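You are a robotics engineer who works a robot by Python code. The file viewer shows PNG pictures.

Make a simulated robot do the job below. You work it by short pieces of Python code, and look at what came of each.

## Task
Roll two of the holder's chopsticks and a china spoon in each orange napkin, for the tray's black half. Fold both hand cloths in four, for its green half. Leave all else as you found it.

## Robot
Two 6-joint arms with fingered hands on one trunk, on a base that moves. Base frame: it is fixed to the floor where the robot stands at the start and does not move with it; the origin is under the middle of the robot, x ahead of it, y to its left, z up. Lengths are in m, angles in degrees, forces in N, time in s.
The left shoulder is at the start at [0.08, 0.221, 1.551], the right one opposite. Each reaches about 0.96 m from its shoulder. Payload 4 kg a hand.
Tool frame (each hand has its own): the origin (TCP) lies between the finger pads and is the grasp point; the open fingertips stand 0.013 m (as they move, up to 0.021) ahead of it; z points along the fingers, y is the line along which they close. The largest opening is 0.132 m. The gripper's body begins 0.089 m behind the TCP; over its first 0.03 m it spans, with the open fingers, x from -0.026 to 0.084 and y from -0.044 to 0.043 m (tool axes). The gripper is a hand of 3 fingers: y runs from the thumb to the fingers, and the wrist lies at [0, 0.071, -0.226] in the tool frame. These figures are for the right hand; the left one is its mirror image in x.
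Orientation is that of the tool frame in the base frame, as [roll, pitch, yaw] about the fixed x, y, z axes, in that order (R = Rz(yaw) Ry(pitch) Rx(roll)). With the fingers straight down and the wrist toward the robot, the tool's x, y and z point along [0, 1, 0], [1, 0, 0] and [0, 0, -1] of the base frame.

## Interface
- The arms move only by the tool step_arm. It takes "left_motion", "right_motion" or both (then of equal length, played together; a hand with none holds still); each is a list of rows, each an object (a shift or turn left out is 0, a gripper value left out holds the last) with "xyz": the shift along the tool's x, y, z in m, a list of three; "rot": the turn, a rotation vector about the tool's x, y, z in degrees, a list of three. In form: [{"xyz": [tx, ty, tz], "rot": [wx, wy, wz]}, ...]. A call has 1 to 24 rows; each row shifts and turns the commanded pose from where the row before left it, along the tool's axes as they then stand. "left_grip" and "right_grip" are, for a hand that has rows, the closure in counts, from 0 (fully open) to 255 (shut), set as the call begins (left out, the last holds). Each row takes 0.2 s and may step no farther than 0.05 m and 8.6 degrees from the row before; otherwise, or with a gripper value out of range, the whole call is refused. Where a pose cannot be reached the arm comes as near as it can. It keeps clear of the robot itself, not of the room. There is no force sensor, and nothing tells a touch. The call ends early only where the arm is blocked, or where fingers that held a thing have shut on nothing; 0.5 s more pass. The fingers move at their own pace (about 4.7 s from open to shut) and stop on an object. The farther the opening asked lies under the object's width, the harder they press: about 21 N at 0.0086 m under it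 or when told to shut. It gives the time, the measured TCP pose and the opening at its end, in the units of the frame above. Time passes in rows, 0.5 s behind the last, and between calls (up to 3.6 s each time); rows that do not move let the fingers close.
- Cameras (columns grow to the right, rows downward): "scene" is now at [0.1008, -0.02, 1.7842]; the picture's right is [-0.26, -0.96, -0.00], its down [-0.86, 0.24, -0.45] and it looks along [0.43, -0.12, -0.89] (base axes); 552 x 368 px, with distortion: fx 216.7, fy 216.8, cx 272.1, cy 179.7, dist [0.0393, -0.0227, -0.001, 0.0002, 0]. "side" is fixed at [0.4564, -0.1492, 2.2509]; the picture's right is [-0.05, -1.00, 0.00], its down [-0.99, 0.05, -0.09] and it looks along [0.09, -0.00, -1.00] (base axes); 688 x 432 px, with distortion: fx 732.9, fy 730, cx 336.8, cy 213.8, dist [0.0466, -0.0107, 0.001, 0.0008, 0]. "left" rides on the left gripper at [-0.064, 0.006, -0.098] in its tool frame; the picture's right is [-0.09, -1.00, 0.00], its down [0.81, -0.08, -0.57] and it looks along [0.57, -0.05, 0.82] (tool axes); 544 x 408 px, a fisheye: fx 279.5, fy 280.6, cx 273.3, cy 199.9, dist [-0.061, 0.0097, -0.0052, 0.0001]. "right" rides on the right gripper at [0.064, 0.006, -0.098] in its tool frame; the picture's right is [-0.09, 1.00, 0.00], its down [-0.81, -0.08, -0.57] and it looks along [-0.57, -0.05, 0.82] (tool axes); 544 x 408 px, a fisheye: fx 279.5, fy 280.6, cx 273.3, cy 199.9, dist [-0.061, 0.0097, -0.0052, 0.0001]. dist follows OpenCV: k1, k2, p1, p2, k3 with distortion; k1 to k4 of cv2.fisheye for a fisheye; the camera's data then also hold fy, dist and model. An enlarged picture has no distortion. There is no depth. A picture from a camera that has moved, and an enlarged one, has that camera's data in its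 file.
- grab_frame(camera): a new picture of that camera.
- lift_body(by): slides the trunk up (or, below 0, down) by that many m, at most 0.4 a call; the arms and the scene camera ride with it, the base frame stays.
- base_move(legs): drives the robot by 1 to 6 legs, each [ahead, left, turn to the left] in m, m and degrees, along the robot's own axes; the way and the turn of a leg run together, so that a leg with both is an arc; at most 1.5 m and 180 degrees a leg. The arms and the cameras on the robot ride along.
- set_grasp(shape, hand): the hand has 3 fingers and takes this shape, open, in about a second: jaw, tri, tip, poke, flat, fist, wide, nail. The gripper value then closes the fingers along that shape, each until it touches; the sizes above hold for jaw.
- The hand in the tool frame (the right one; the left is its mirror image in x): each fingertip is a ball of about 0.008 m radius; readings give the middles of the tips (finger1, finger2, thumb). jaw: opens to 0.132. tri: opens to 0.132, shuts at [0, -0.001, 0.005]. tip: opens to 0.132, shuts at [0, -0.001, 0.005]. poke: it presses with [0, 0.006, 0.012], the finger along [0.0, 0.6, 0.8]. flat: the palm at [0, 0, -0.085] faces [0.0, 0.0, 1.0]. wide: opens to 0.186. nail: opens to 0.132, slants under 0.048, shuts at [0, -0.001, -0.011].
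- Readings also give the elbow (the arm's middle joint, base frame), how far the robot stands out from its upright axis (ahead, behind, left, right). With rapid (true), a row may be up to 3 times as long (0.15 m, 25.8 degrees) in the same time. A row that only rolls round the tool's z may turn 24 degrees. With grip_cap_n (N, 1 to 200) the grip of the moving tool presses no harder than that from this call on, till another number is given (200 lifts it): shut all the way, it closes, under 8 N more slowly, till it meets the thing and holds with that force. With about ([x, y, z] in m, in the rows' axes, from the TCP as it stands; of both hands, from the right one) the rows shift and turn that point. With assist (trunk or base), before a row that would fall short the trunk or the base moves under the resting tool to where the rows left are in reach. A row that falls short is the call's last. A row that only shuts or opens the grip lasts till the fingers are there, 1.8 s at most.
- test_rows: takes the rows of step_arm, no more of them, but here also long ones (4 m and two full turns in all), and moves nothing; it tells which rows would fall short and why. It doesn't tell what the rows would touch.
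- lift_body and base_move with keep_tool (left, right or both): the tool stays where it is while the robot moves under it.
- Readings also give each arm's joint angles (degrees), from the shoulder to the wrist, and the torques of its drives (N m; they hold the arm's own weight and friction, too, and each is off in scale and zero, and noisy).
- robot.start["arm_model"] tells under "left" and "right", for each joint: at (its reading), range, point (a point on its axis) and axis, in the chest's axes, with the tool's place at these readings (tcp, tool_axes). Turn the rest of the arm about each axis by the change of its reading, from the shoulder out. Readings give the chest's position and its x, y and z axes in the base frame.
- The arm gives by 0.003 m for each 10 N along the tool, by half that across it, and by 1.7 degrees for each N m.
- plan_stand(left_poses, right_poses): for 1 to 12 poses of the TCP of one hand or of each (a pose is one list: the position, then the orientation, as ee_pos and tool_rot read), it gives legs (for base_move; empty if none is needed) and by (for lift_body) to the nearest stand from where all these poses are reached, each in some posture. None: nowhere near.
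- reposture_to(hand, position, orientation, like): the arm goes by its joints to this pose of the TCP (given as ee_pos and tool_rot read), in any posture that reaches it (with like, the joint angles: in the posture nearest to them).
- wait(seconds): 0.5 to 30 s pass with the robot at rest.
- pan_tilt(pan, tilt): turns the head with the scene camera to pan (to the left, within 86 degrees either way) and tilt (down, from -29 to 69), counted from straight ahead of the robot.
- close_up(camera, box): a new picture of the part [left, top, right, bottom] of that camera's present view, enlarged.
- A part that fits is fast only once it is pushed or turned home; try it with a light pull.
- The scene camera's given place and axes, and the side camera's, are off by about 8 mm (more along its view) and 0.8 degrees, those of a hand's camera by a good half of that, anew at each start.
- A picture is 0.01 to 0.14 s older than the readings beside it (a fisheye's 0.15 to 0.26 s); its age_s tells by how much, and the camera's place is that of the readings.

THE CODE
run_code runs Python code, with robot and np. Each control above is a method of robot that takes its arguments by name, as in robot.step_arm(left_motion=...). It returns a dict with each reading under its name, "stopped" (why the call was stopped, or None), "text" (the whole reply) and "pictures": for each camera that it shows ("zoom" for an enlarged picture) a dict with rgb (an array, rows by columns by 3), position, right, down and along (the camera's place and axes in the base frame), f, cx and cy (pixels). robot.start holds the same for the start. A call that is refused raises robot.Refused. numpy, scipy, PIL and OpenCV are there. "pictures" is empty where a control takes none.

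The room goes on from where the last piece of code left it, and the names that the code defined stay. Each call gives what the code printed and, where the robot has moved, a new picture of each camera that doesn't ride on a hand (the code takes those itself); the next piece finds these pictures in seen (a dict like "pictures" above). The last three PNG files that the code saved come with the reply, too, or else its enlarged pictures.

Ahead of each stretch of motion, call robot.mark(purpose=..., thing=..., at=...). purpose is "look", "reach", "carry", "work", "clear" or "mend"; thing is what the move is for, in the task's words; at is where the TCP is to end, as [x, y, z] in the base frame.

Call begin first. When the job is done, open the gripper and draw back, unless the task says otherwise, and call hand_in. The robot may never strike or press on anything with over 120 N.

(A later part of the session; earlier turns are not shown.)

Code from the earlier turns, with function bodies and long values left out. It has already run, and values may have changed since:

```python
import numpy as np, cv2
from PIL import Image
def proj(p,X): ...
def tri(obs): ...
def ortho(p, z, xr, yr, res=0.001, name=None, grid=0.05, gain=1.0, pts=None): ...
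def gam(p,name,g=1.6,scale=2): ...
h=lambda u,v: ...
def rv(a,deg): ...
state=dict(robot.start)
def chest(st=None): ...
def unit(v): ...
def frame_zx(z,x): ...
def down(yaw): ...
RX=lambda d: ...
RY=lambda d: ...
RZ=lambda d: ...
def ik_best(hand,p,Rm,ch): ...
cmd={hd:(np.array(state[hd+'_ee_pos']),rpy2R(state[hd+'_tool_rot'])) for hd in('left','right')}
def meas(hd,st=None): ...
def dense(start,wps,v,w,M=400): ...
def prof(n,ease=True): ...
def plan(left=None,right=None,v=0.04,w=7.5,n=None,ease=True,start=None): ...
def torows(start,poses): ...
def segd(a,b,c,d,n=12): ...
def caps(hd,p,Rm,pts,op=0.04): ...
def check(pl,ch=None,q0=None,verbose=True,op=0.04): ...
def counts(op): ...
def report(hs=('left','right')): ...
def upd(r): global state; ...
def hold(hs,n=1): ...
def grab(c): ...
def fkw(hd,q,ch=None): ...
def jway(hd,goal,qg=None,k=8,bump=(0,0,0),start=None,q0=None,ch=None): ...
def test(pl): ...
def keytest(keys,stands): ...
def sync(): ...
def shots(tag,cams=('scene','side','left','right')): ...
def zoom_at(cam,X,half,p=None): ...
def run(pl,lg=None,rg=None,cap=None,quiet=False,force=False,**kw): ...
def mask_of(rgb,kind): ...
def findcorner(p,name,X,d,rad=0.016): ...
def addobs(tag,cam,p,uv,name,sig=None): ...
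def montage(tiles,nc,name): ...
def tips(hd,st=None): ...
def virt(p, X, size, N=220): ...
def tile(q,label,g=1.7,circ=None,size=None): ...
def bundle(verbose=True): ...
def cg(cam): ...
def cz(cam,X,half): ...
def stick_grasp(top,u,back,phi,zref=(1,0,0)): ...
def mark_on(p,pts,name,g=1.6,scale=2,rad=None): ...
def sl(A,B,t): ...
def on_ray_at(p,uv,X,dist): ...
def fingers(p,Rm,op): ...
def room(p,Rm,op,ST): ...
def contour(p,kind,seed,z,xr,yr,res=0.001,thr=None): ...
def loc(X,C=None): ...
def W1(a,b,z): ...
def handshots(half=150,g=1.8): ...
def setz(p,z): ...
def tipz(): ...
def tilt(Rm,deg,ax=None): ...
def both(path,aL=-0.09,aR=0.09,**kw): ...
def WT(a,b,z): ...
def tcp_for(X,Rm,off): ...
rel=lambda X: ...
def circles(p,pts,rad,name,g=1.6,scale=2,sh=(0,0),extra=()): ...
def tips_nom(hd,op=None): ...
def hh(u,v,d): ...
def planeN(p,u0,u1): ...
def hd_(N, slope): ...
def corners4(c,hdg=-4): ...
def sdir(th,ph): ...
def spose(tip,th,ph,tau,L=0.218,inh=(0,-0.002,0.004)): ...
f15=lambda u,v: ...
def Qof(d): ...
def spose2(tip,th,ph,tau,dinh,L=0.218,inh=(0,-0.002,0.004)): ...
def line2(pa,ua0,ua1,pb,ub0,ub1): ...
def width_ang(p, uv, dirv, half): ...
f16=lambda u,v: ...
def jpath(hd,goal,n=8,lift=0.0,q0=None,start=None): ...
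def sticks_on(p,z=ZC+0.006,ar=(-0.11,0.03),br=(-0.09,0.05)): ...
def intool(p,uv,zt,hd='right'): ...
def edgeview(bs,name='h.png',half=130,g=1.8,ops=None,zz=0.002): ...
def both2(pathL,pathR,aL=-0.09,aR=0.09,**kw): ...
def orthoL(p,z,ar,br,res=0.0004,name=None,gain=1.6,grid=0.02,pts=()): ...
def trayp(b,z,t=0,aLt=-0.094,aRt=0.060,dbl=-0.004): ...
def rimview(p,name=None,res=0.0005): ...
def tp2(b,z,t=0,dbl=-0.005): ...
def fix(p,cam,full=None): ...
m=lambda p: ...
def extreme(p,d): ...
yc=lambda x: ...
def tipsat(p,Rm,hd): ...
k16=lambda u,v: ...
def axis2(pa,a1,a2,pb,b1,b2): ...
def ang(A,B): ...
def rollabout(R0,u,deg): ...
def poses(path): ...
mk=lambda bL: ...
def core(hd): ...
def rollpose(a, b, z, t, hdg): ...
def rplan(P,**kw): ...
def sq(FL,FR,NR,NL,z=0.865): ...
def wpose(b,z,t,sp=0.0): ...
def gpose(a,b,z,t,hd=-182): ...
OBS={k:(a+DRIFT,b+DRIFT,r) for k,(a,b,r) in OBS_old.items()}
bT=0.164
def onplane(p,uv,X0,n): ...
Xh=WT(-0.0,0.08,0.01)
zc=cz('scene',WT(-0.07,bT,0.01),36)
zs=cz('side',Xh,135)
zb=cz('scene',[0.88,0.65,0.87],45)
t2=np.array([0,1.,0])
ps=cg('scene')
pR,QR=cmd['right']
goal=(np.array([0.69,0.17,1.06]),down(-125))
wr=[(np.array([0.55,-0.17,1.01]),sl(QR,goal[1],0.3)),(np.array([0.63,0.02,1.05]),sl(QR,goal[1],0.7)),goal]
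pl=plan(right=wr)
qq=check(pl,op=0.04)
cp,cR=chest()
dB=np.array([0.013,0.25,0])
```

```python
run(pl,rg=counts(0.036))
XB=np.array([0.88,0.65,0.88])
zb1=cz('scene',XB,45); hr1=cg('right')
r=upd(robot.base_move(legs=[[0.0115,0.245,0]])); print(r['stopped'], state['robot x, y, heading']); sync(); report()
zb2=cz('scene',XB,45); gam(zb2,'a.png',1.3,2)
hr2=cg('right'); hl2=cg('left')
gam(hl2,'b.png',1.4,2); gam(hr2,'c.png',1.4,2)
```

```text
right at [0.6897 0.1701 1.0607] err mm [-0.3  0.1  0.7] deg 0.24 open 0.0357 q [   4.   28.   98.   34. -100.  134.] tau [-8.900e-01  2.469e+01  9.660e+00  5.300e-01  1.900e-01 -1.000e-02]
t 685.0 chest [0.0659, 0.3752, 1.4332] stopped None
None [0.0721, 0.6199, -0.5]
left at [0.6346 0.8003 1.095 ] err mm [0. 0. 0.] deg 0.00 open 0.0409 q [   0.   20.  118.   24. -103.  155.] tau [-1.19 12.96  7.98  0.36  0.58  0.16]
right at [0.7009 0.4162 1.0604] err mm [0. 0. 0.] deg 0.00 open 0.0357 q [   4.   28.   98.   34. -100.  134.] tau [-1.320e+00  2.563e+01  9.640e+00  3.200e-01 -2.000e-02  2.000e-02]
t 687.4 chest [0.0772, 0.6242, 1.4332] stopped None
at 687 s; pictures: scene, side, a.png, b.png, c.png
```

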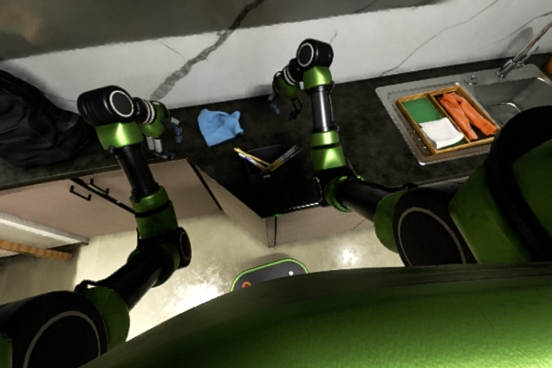

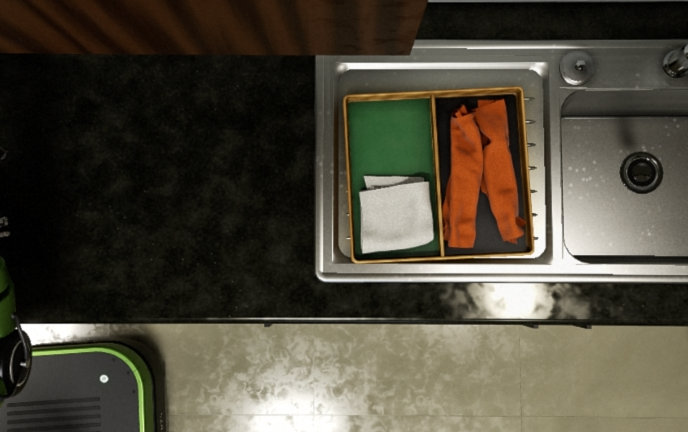

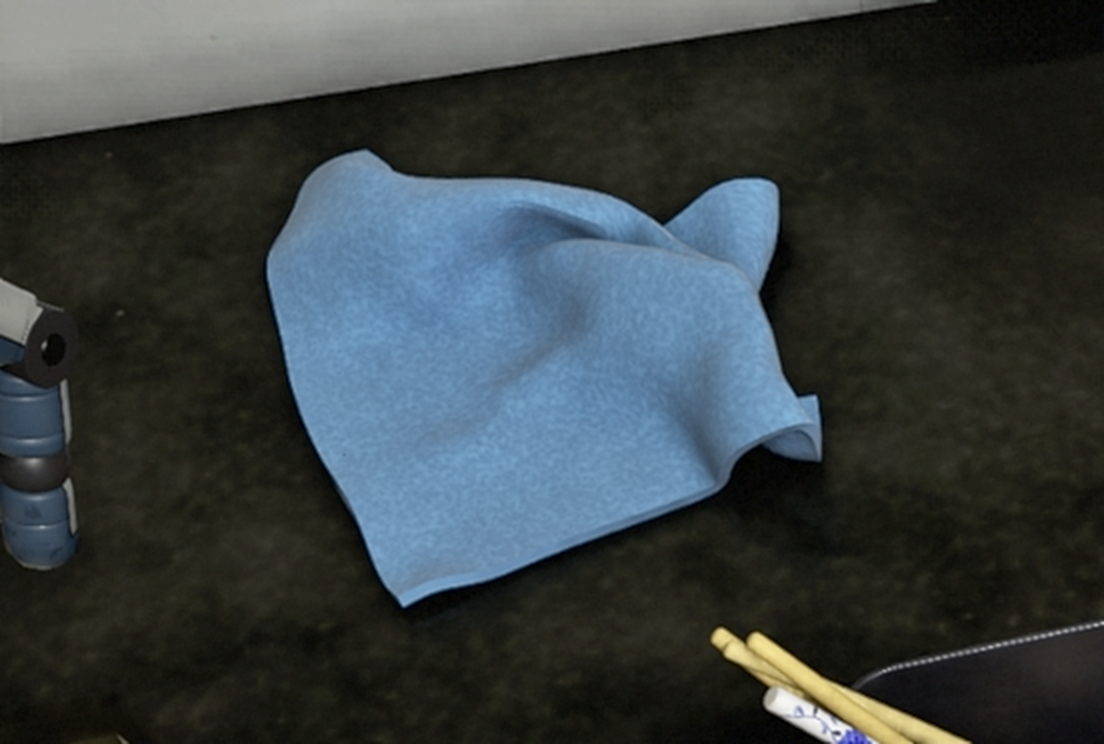

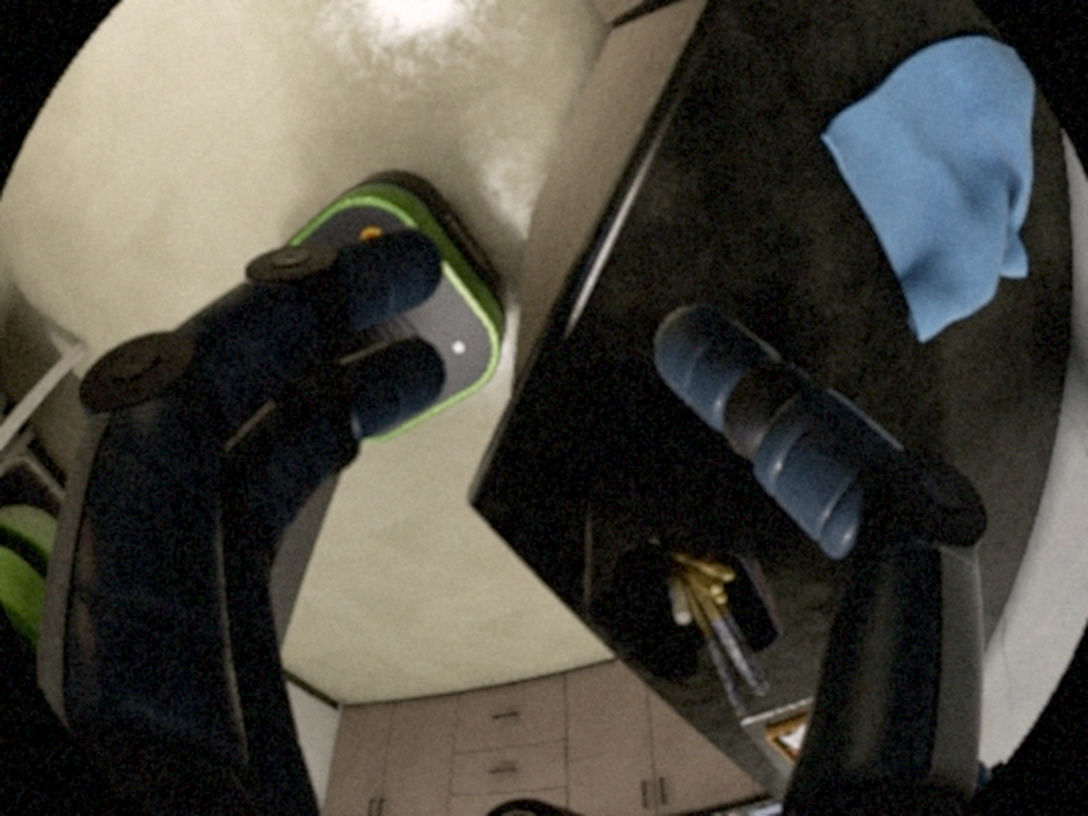

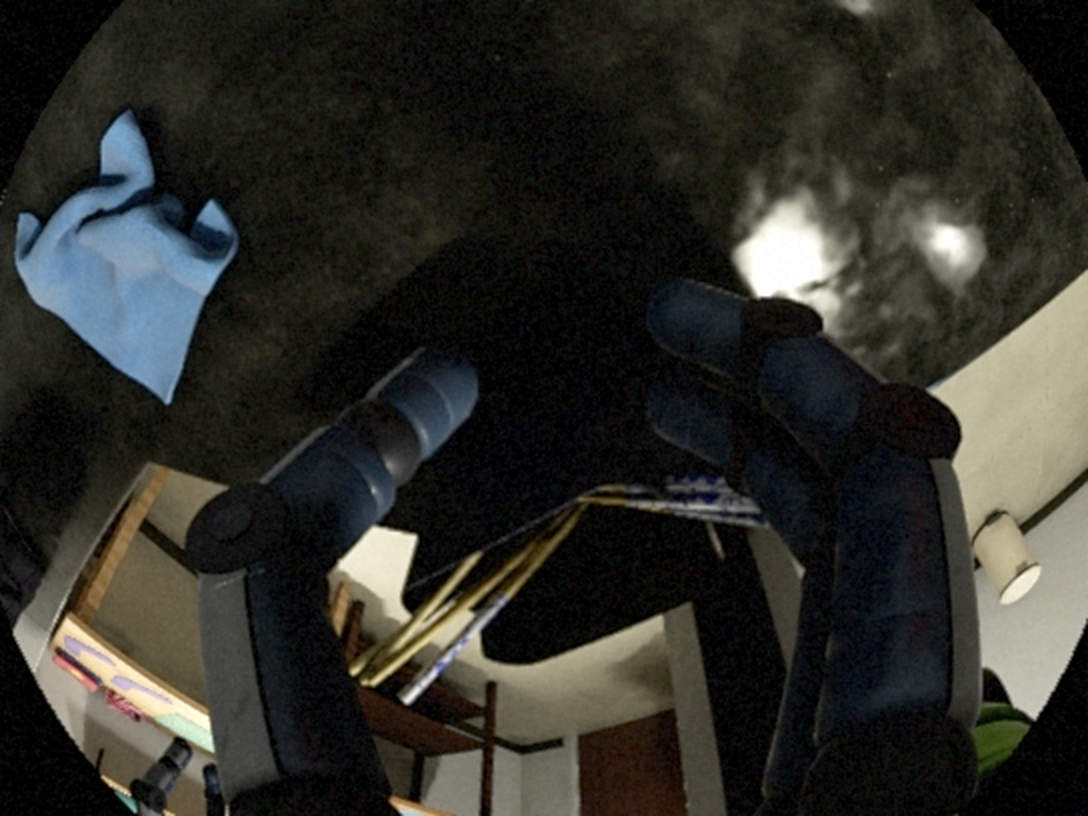

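```python
zr=cz('right',[0.85,0.60,0.885],75); zl=cz('left',[0.86,0.65,0.88],85); zb3=cz('scene',[0.83,0.59,0.885],18)
gam(zr,'a.png',1.3,2); gam(zl,'b.png',1.3,2); gam(zb3,'c.png',1.3,2)
```

```text
at 687 s; pictures: a.png, b.png, c.png
```

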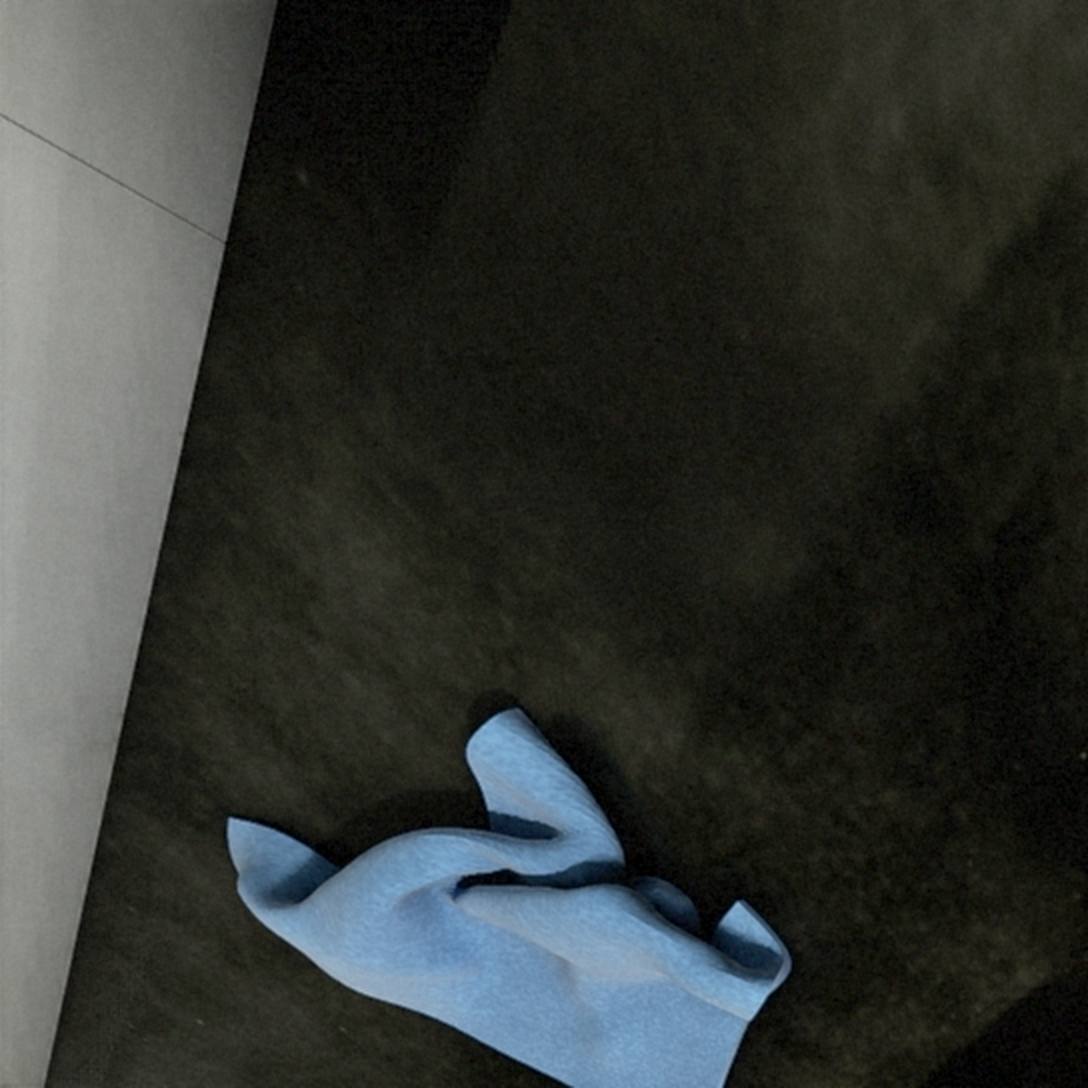

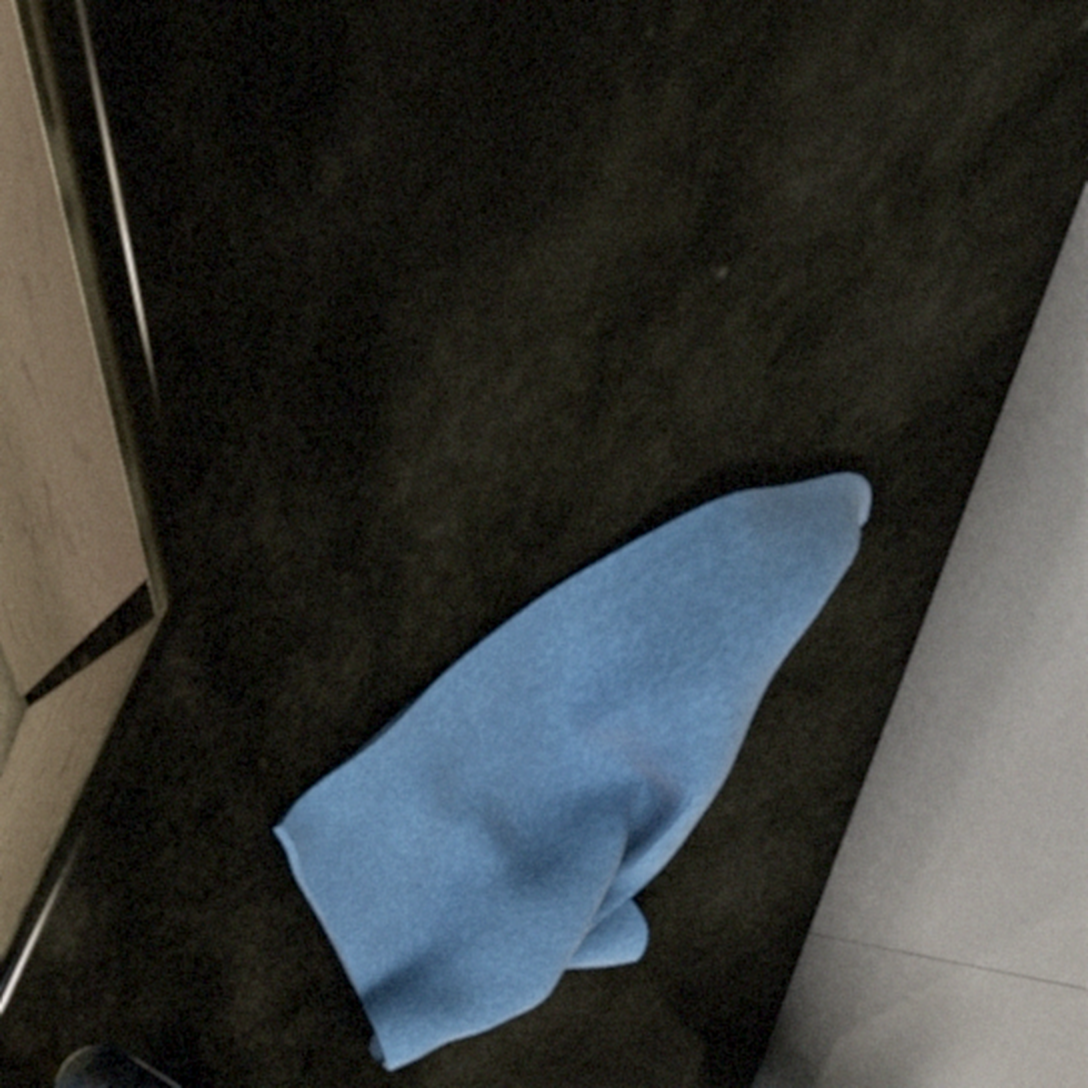

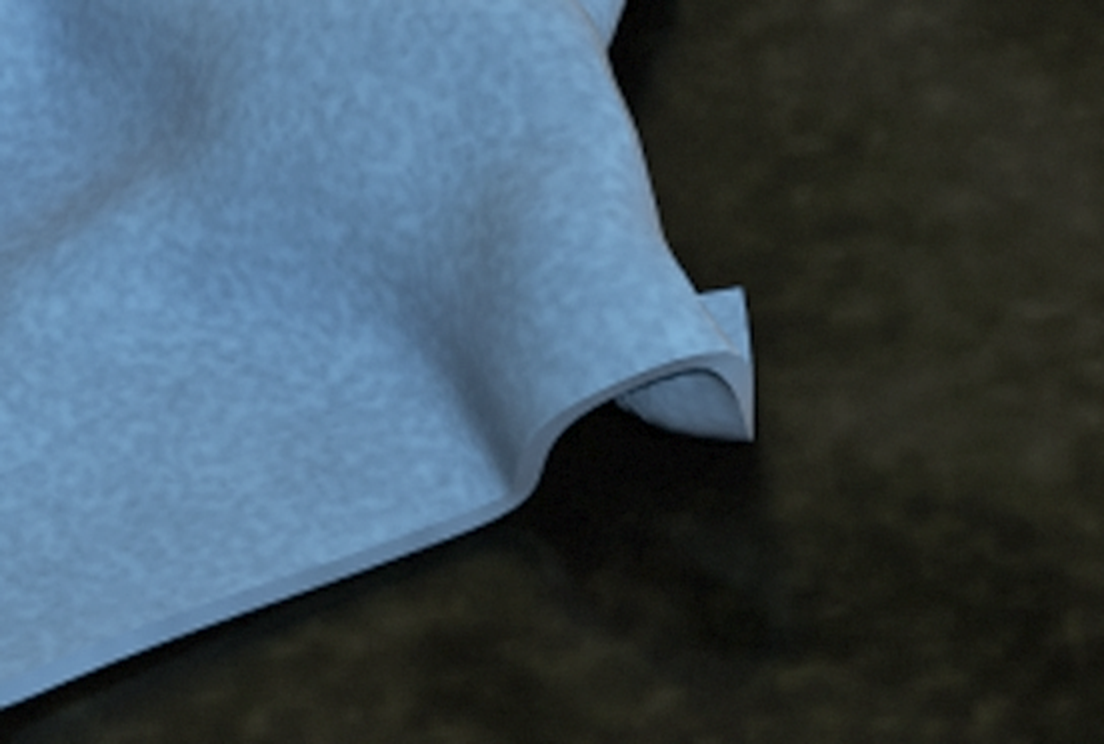

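```python
print('NR corner',tri([(zb3,h(744,287)),(zr,h(740,902))]))
print('edge low',tri([(zb3,h(753,440)),(zr,h(790,968))]))
print('arch foot',tri([(zb3,h(520,495)),(zr,h(745,1022))]),tri([(zb3,h(520,495)),(zl,h(364,1003))]))
print('arch top',tri([(zb3,h(725,353)),(zl,h(390,1068))]))
print('NL corner',tri([(zb2,h(402,605)),(zl,h(275,830)),(hr2,h(168,403))]))
print('FR corner',tri([(zb2,h(778,190)),(zr,h(518,708))]))
print('FL corner',tri([(zb2,h(367,150)),(zr,h(229,818))]))
Image.fromarray(np.hstack([ortho(p,0.866,(0.74,1.04),(0.50,0.80),res=0.0006,gain=1.3,grid=0.02) for p in(zb2,hl2,hr2)])).save('a.png')
gam(zb1,'b.png',1.3,2)
```

```text
NR corner (array([0.84062326, 0.56468104, 0.86606616]), [0.0012, 0.0012])
edge low (array([0.80502968, 0.57084856, 0.87300429]), [0.002, 0.002])
arch foot (array([0.8021963 , 0.60967033, 0.87967122]), [0.0047, 0.0047]) (array([0.80705917, 0.60682941, 0.86937646]), [0.0014, 0.0014])
arch top (array([0.80344557, 0.57147455, 0.89401646]), [0.0, 0.0])
NL corner (array([0.78716113, 0.7288084 , 0.86747999]), [0.0013, 0.0009, 0.0019])
FR corner (array([0.93451709, 0.55763545, 0.87497576]), [0.0005, 0.0005])
FL corner (array([1.0108055 , 0.70921134, 0.86641826]), [0.0011, 0.0011])
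at 687 s; pictures: a.png, b.png
```

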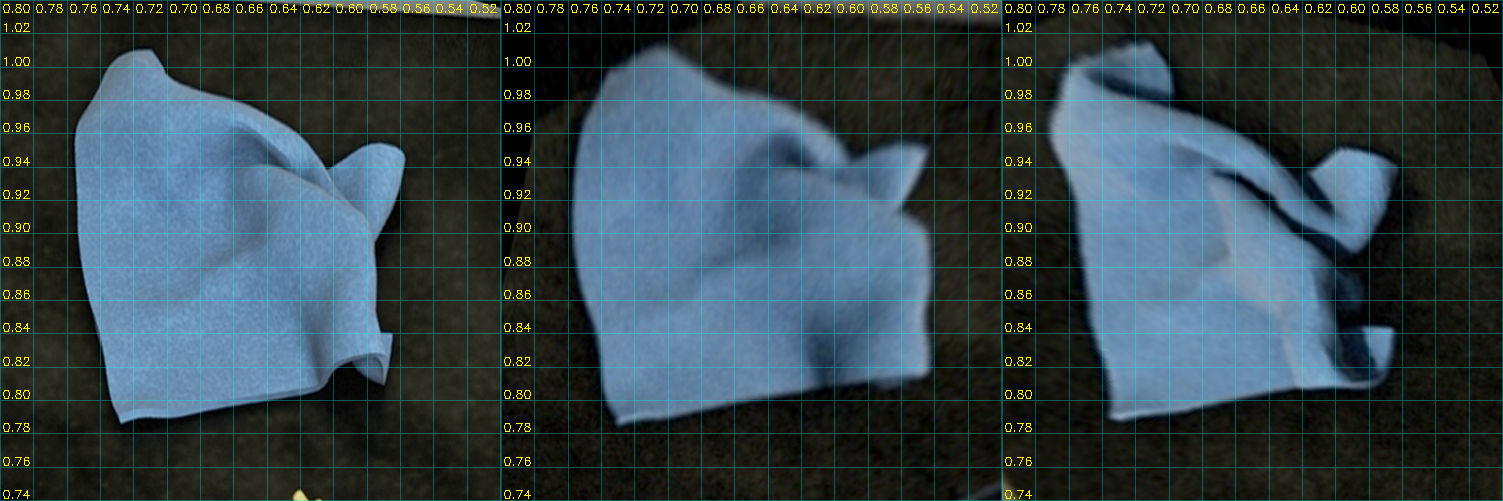

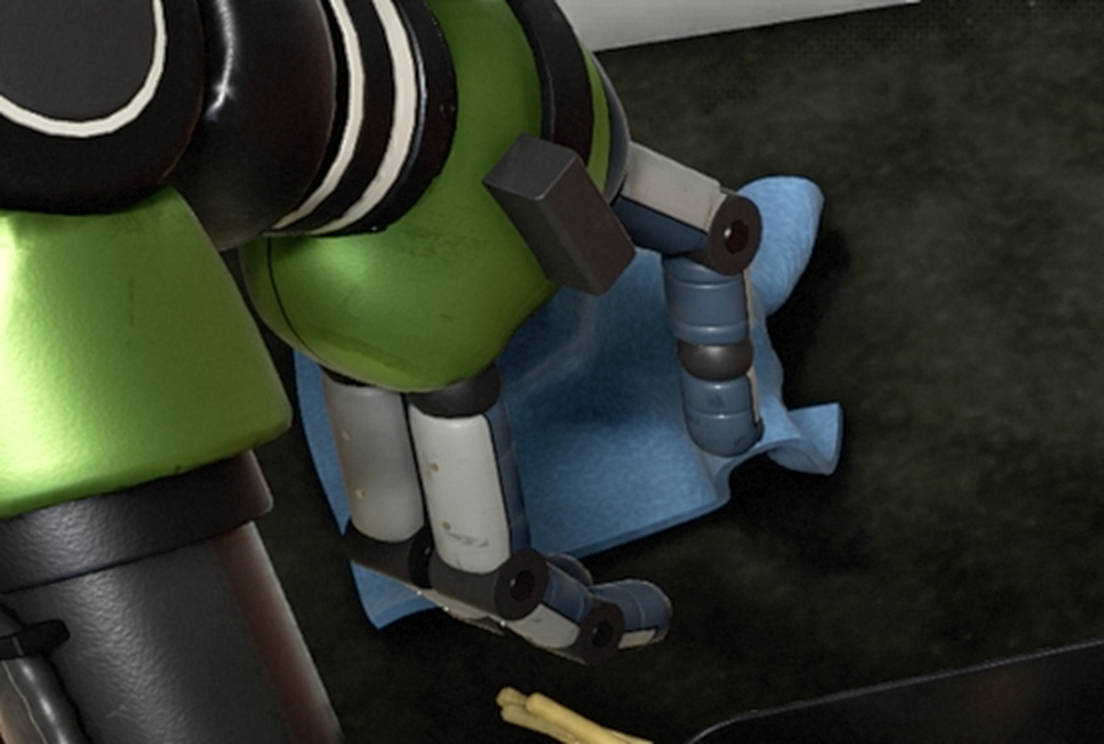

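```python
cNL=np.array([0.7872,0.7285,0]); dn=unit(np.array([0.806,0.608,0])-cNL); dl=unit(np.array([0.88,0.751,0])-cNL); dg=unit(dn+dl); hB=np.degrees(np.arctan2(-dg[1],-dg[0])); print(dn,dl,dg,hB)
RB=down(hB)@rv([1,0,0],-1.2); gB=cNL+dg*0.057
robot.mark(purpose='reach',thing='blue hand cloth, near left corner',at=setz(gB,0.877).round(3).tolist())
pl=plan(left=[(setz(gB+[-0.07,0.04,0],0.99),RB),(setz(gB+[-0.008,0.004,0],0.915),RB),(setz(gB,0.889),RB)],v=0.035); pl['right']=[cmd['right']]*len(pl['left']); check(pl,op=0.04); del pl['right']
run(pl); print(tipz(),state['left_fingertips'])
p=cz('left',meas('left')[0],190); mark_on(p,[setz(t,0.866) for t in tips('left')],'a.png',g=1.3)
ortho(cg('left'),0.866,(0.76,0.92),(0.60,0.78),res=0.00025,gain=1.3,grid=0.02,pts=tips('left'),name='b.png');
```

```text
[ 0.15415176 -0.98804718  0.        ] [0.97184284 0.23563    0.        ] [ 0.831452  -0.5555966  0.       ] 146.24818317768674
left 11 rows; ik err 0.0000 0.0 qmin [ -10.   21.   32.   17. -101.  147.] qmax [ -1.  48. 114.  23. -46. 155.] end [-10.  48.  32.  20. -46. 147.] dq 12.0
   near: {}
right 11 rows; ik err 0.0000 0.0 qmin [   5.   28.   97.   35. -100.  134.] qmax [   5.   28.   97.   35. -100.  134.] end [   5.   28.   97.   35. -100.  134.] dq 0.0
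   near: {}
   arm-arm 0.214 ('wrist', 'thumb', 10)
left at [0.8344 0.6966 0.8901] err mm [-0.2 -0.2  1.1] deg 0.20 open 0.0409 q [ -9.  46.  37.  20. -48. 147.] tau [-0.1  20.53  8.85  0.12  0.51  0.06]
t 690.7 chest [0.078, 0.6218, 1.4332] stopped None
[[0.8776, 0.878, 0.8786], [1.0453, 1.0466, 1.0485]] [[-0.0122, 0.0279, 0.005], [0.0118, 0.0283, 0.0047], [-0.0003, -0.0286, 0.003]]
at 691 s; pictures: scene, side, a.png, b.png
```

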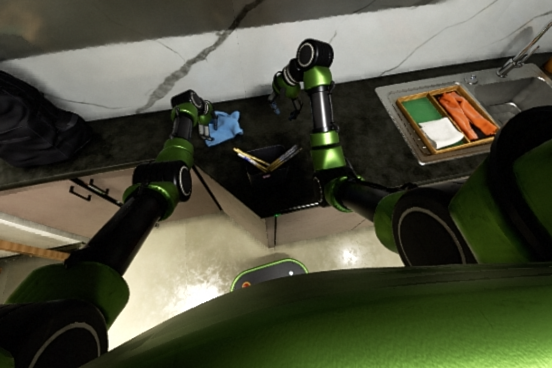

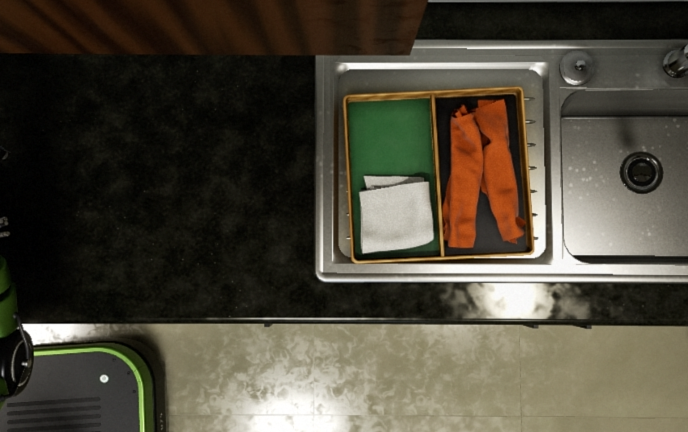

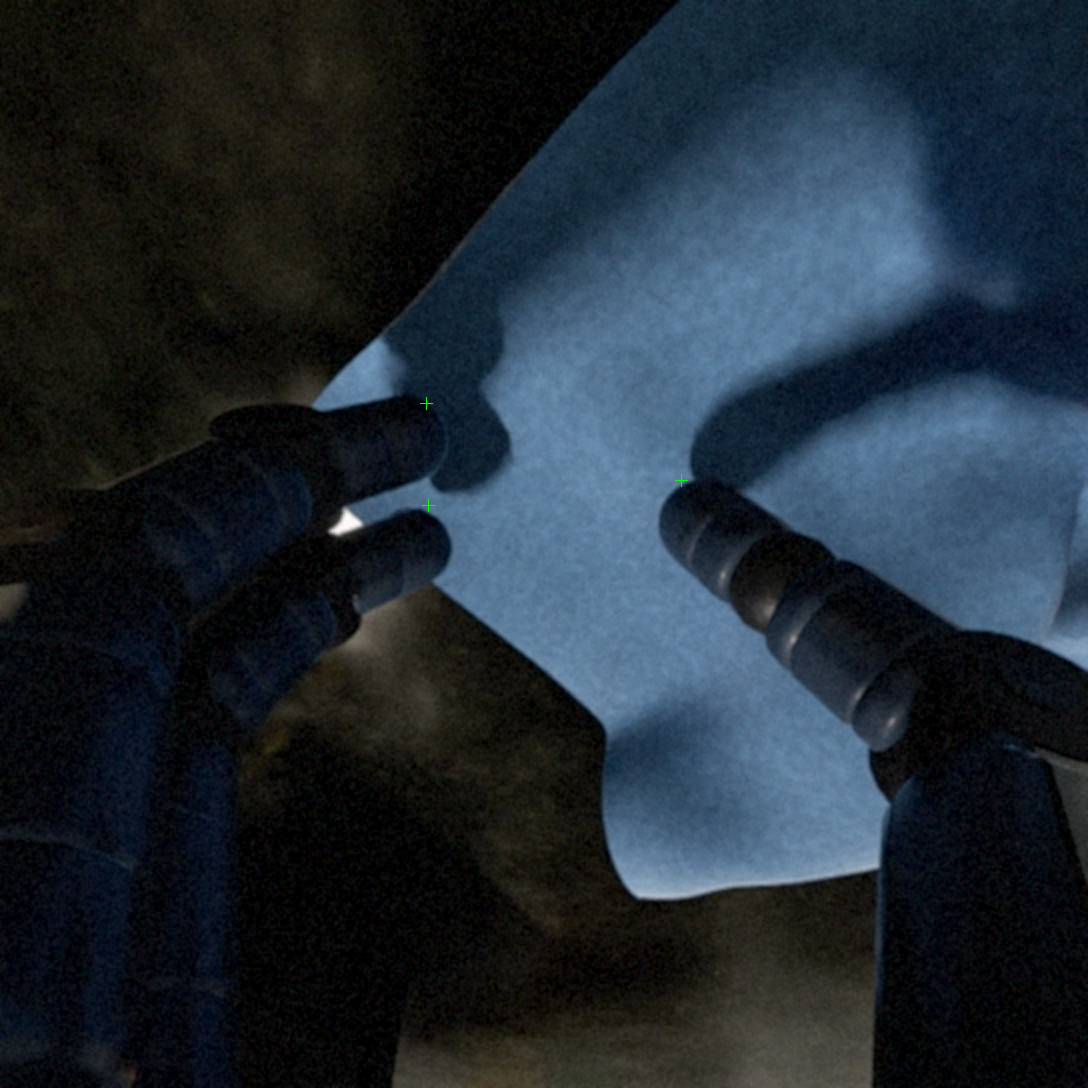

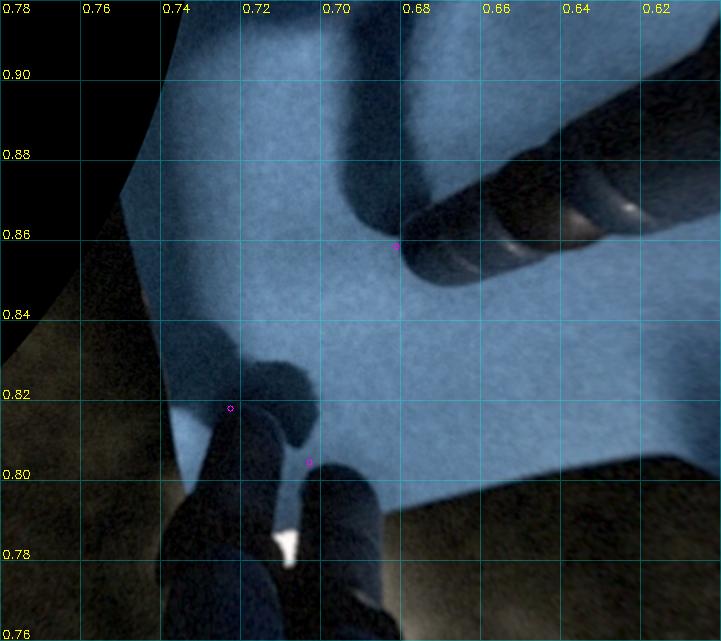

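```python
gB=gB-dg*0.003
pl=plan(left=[(setz(gB,0.8755),RB)],n=3); run(pl); print(tipz())
run(hold(('left',),9),lg=255,cap=16); print(tipz(),state['left_fingertips'])
gam(cz('left',meas('left')[0],190),'a.png',1.3,2); gam(cz('right',[0.85,0.66,0.885],85),'b.png',1.3,2)
```

```text
left at [0.8326 0.698  0.8777] err mm [ 0.5 -0.5  2.2] deg 0.20 open 0.0409 q [ -9.  46.  34.  21. -46. 146.] tau [-1.22 19.42  7.43  0.11  0.51  0.02]
t 691.8 chest [0.0774, 0.6216, 1.4333] stopped None
[[0.8652, 0.8656, 0.8662], [1.0454, 1.0467, 1.0486]]
left at [0.8328 0.6985 0.8781] err mm [0.7 0.  2.6] deg 0.20 open 0.0009 q [ -9.  46.  34.  21. -46. 146.] tau [-0.66 17.68  7.36  0.2   0.35  0.09]
t 696.2 chest [0.0773, 0.6218, 1.4332] stopped None
[[0.8658, 0.8645, 0.8654], [1.0454, 1.0467, 1.0486]] [[-0.0117, 0.0109, 0.0045], [0.0118, 0.008, 0.0058], [0.0003, -0.0108, 0.0045]]
at 696 s; pictures: scene, side, a.png, b.png
```

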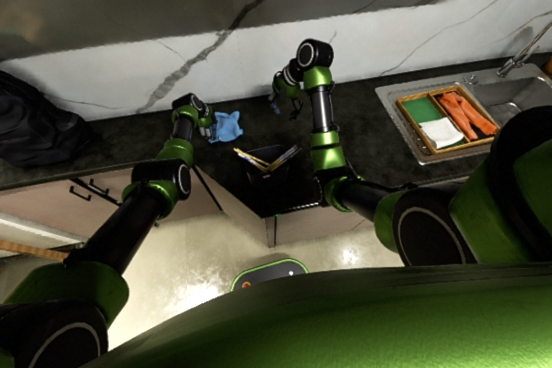

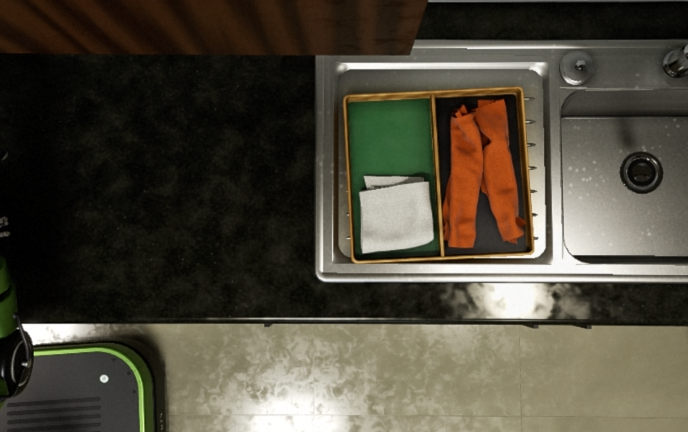

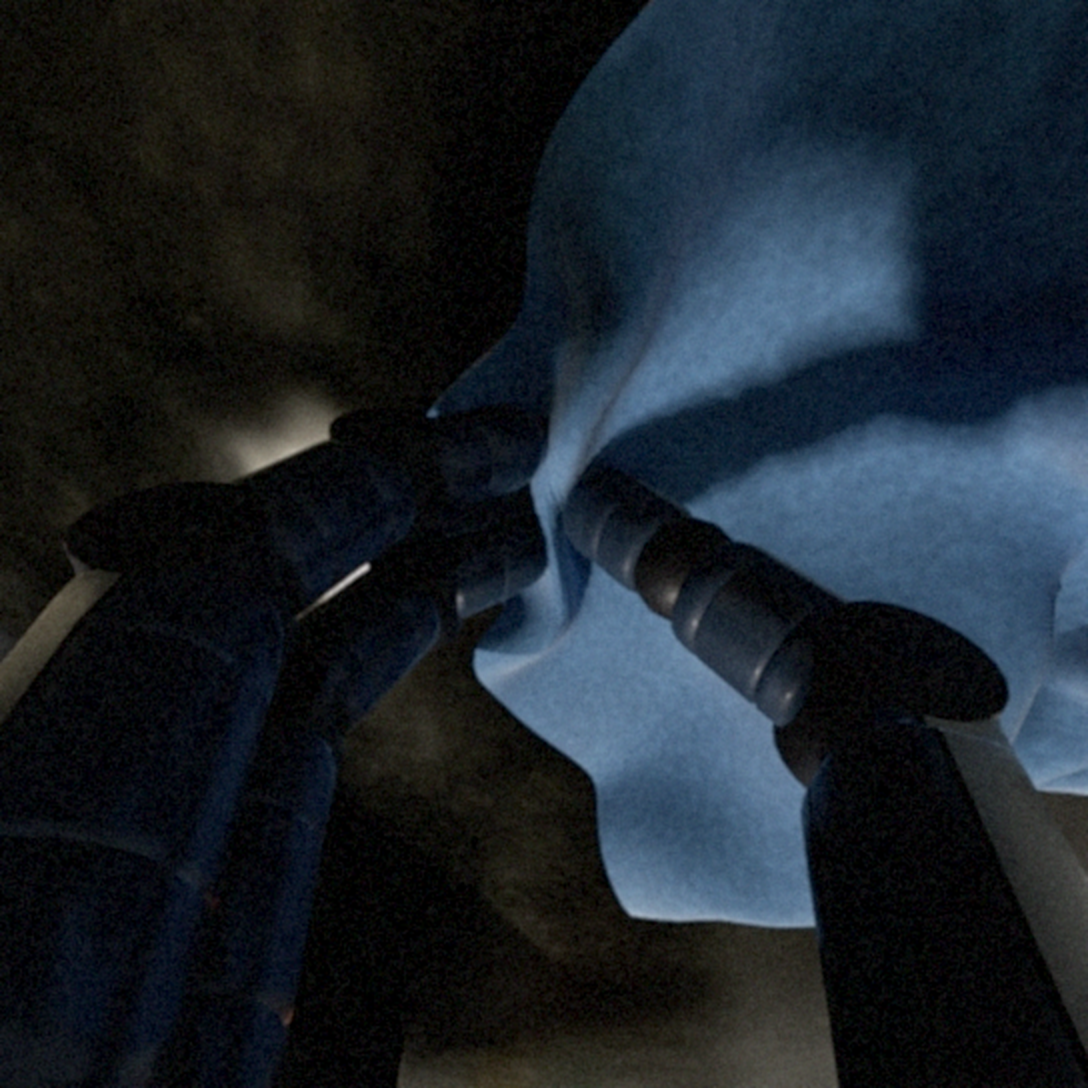

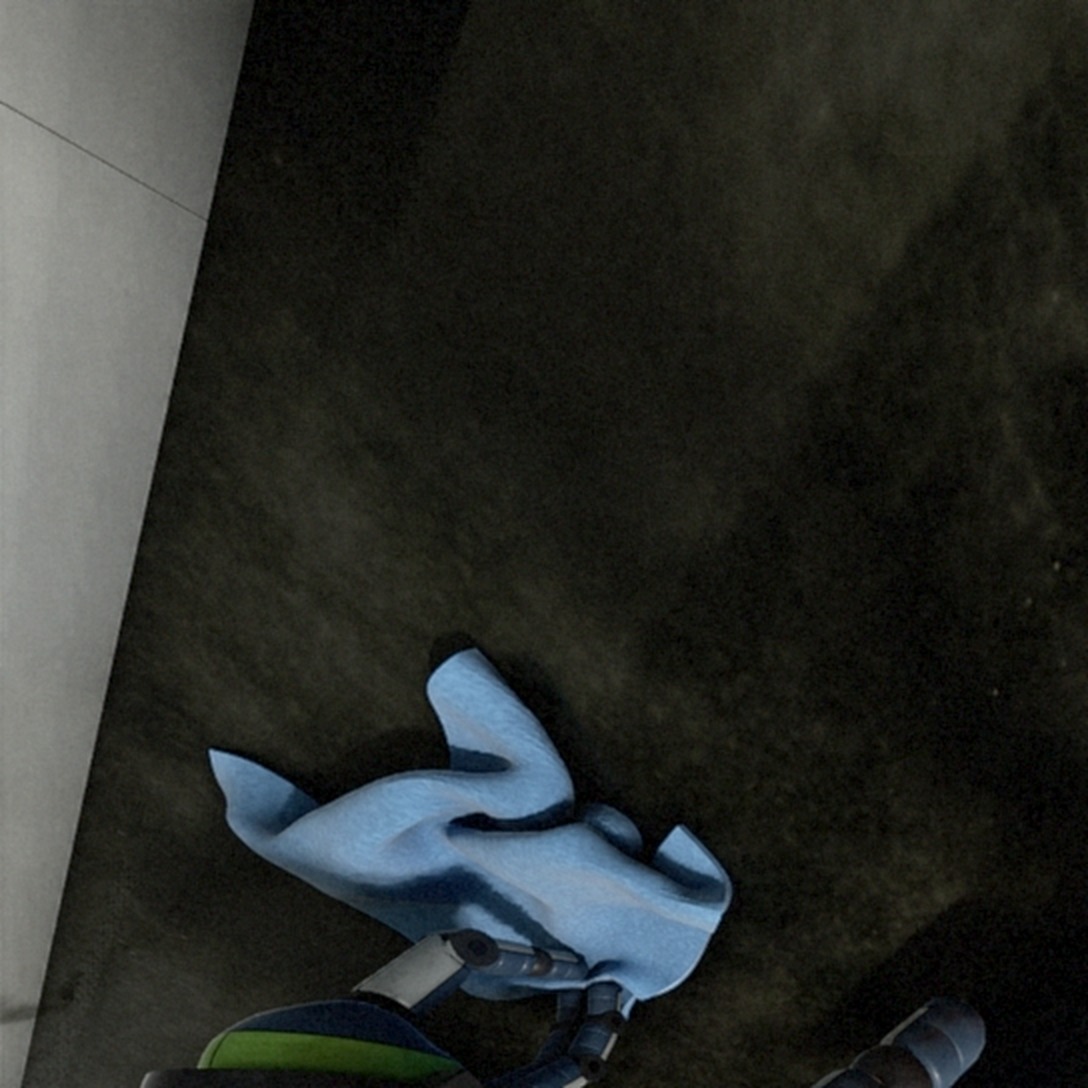

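```python
dpull=unit(np.array([-0.75,0.66,0]))
gP=gB+dpull*0.125
robot.mark(purpose='work',thing='blue hand cloth, spread it',at=setz(gP,0.895).round(3).tolist())
pl=plan(left=[(setz(gB+dpull*0.02,0.888),down(hB)),(setz(gP,0.895),down(hB-3))],v=0.02); check(pl,op=0.01); run(pl)
XB=np.array([0.86,0.70,0.88]); zb2=cz('scene',XB,55); gam(zb2,'a.png',1.3,2)
hr2=cg('right'); hl2=cg('left')
Image.fromarray(np.hstack([ortho(p,0.866,(0.68,1.04),(0.52,0.88),res=0.0006,gain=1.3,grid=0.02) for p in(zb2,hr2)])).save('b.png')
gam(cz('left',meas('left')[0],204),'c.png',1.3,2)
```

```text
left 9 rows; ik err 0.0000 0.0 qmin [ -9.  23.  36.  20. -66. 142.] qmax [ -2.  45.  76.  23. -47. 147.] end [ -2.  23.  76.  23. -66. 142.] dq 10.0
   near: {}
left at [0.7384 0.7805 0.8958] err mm [ 0.1 -0.6  0.8] deg 0.15 open 0.0006 q [ -2.  23.  77.  23. -67. 142.] tau [-0.63 15.3  10.05  0.2   0.6   0.05]
t 699.2 chest [0.0774, 0.6221, 1.4332] stopped None
at 699 s; pictures: scene, side, a.png, b.png, c.png
```

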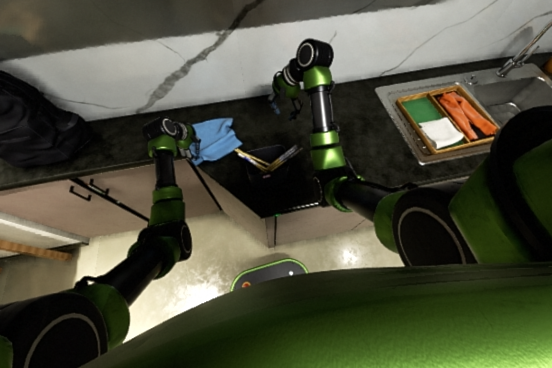

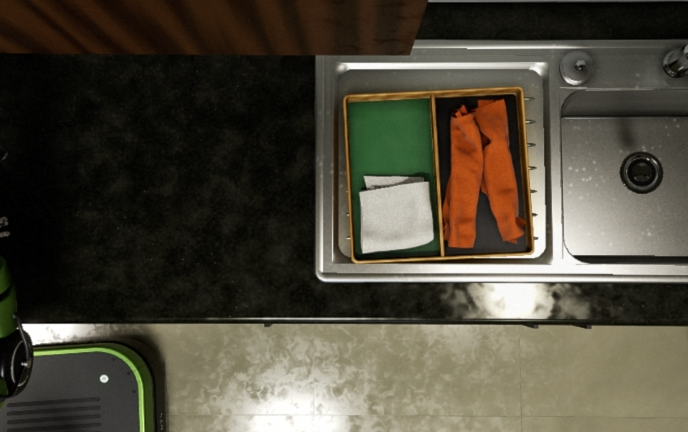

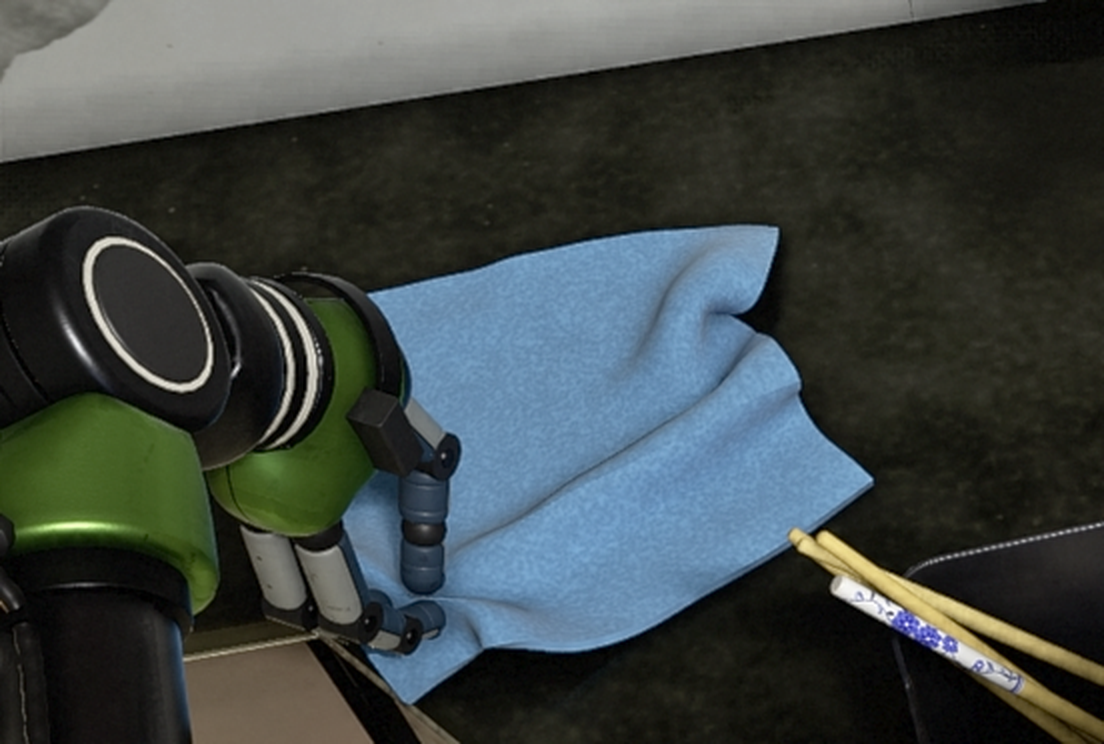

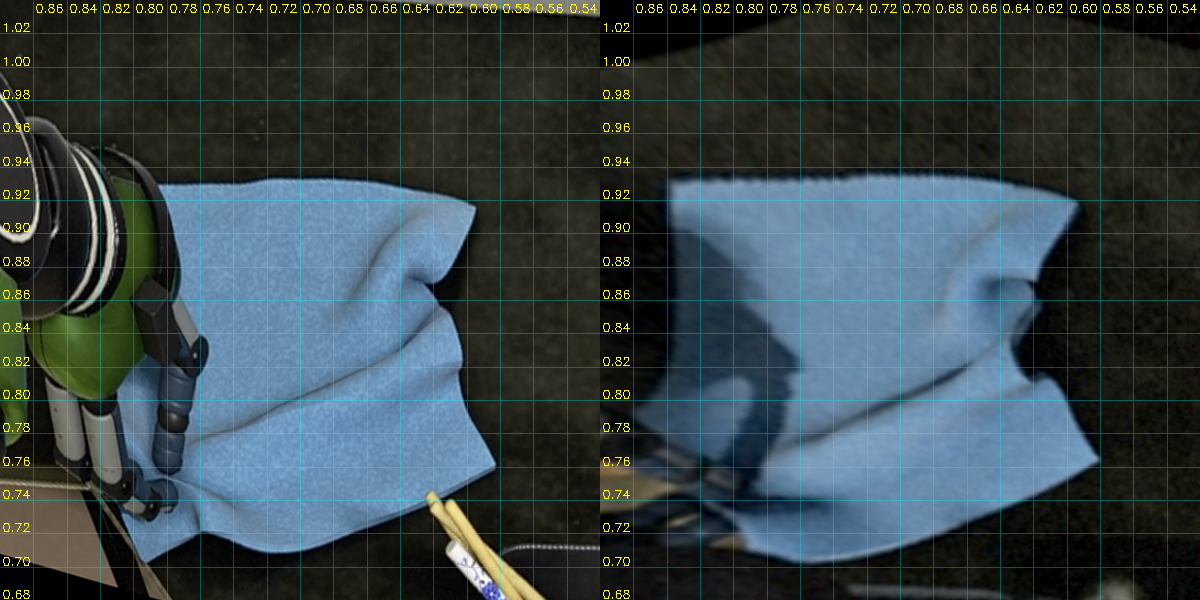

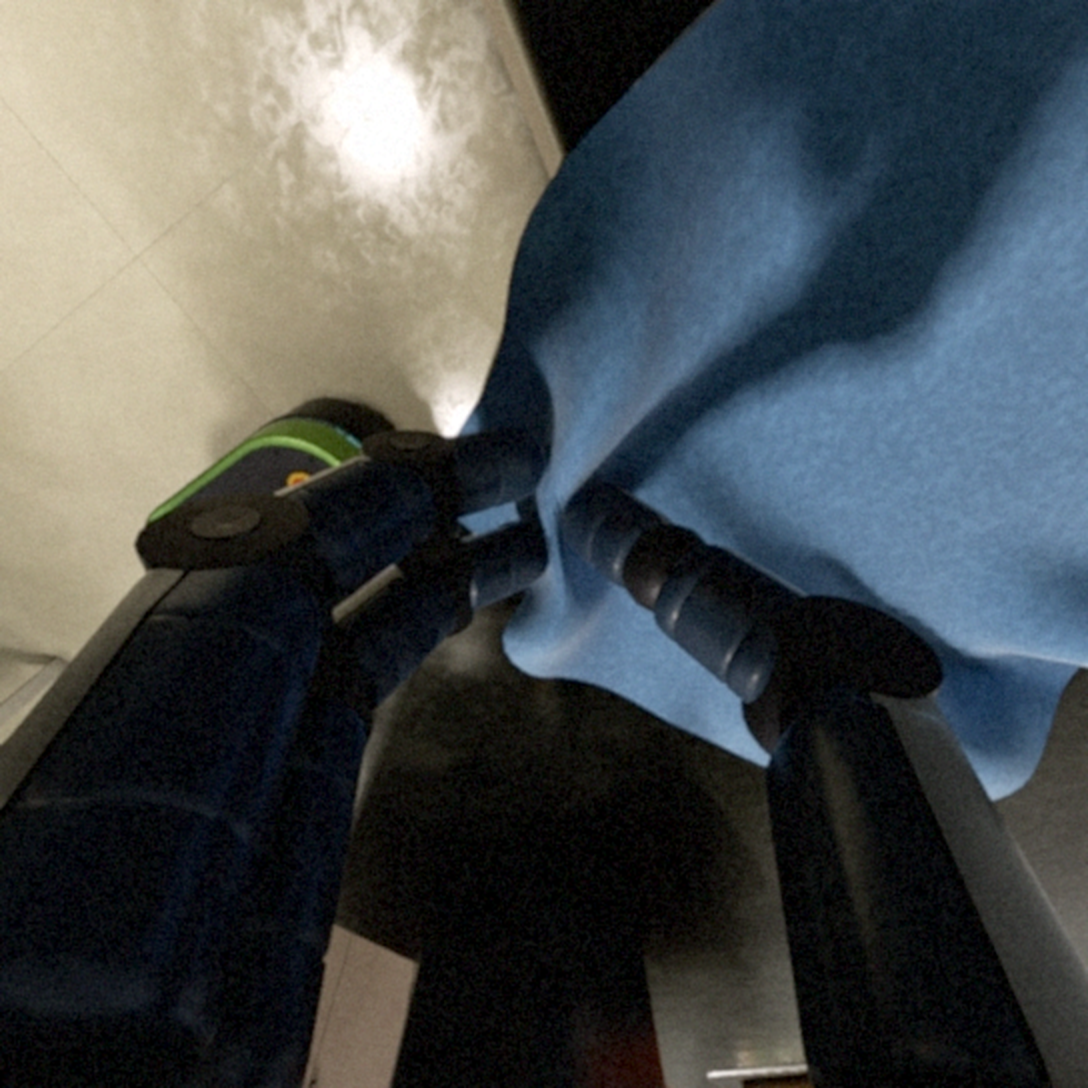

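```python
print(tri([(zb2,h(873,484)),(hr2,tuple(proj(hr2,[0.7635,0.581,0.866])[0]))]))
# chopstick tops, anew
cNR=np.array([0.762,0.582,0]); dgR=unit(np.array([0.343,0.94,0])); hR=np.degrees(np.arctan2(-dgR[1],-dgR[0])); print(hR)
RBr=down(hR)@rv([1,0,0],-1.2); gBr=cNR+dgR*0.055
robot.mark(purpose='reach',thing='blue hand cloth, near right corner',at=setz(gBr,0.877).round(3).tolist())
pl=plan(right=[(np.array([0.765,0.52,1.02]),down(-116)),(setz(gBr+[0,-0.02,0],0.94),RBr),(setz(gBr,0.905),RBr),(setz(gBr,0.889),RBr)],v=0.03); pl['left']=[cmd['left']]*len(pl['right']); check(pl,op=0.04); del pl['left']
zs_=cz('scene',[0.60,0.53,1.0],50); mark_on(zs_,[v[1] for k,v in OBS.items() if k!='holder'],'a.png',g=1.6)
mark_on(hr2,[v[1] for k,v in OBS.items() if k!='holder'],'b.png',g=1.6)
```

```text
(array([0.76318812, 0.58361772, 0.86127183]), [0.0007, 0.0007])
-110.04670324558317
right 13 rows; ik err 0.0000 0.0 qmin [-16.  29.  35.  33. -99. 114.] qmax [  3.  46.  95.  35. -62. 134.] end [-16.  46.  35.  35. -62. 114.] dq 6.0
   near: {'cl': (0.056, 'fore', 12)}
left 13 rows; ik err 0.0000 0.0 qmin [ -2.  23.  76.  23. -66. 142.] qmax [ -2.  23.  76.  23. -66. 142.] end [ -2.  23.  76.  23. -66. 142.] dq 0.0
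   near: {}
   arm-arm 0.059 ('palm', 'palm', 12)
at 699 s; pictures: a.png, b.png
```

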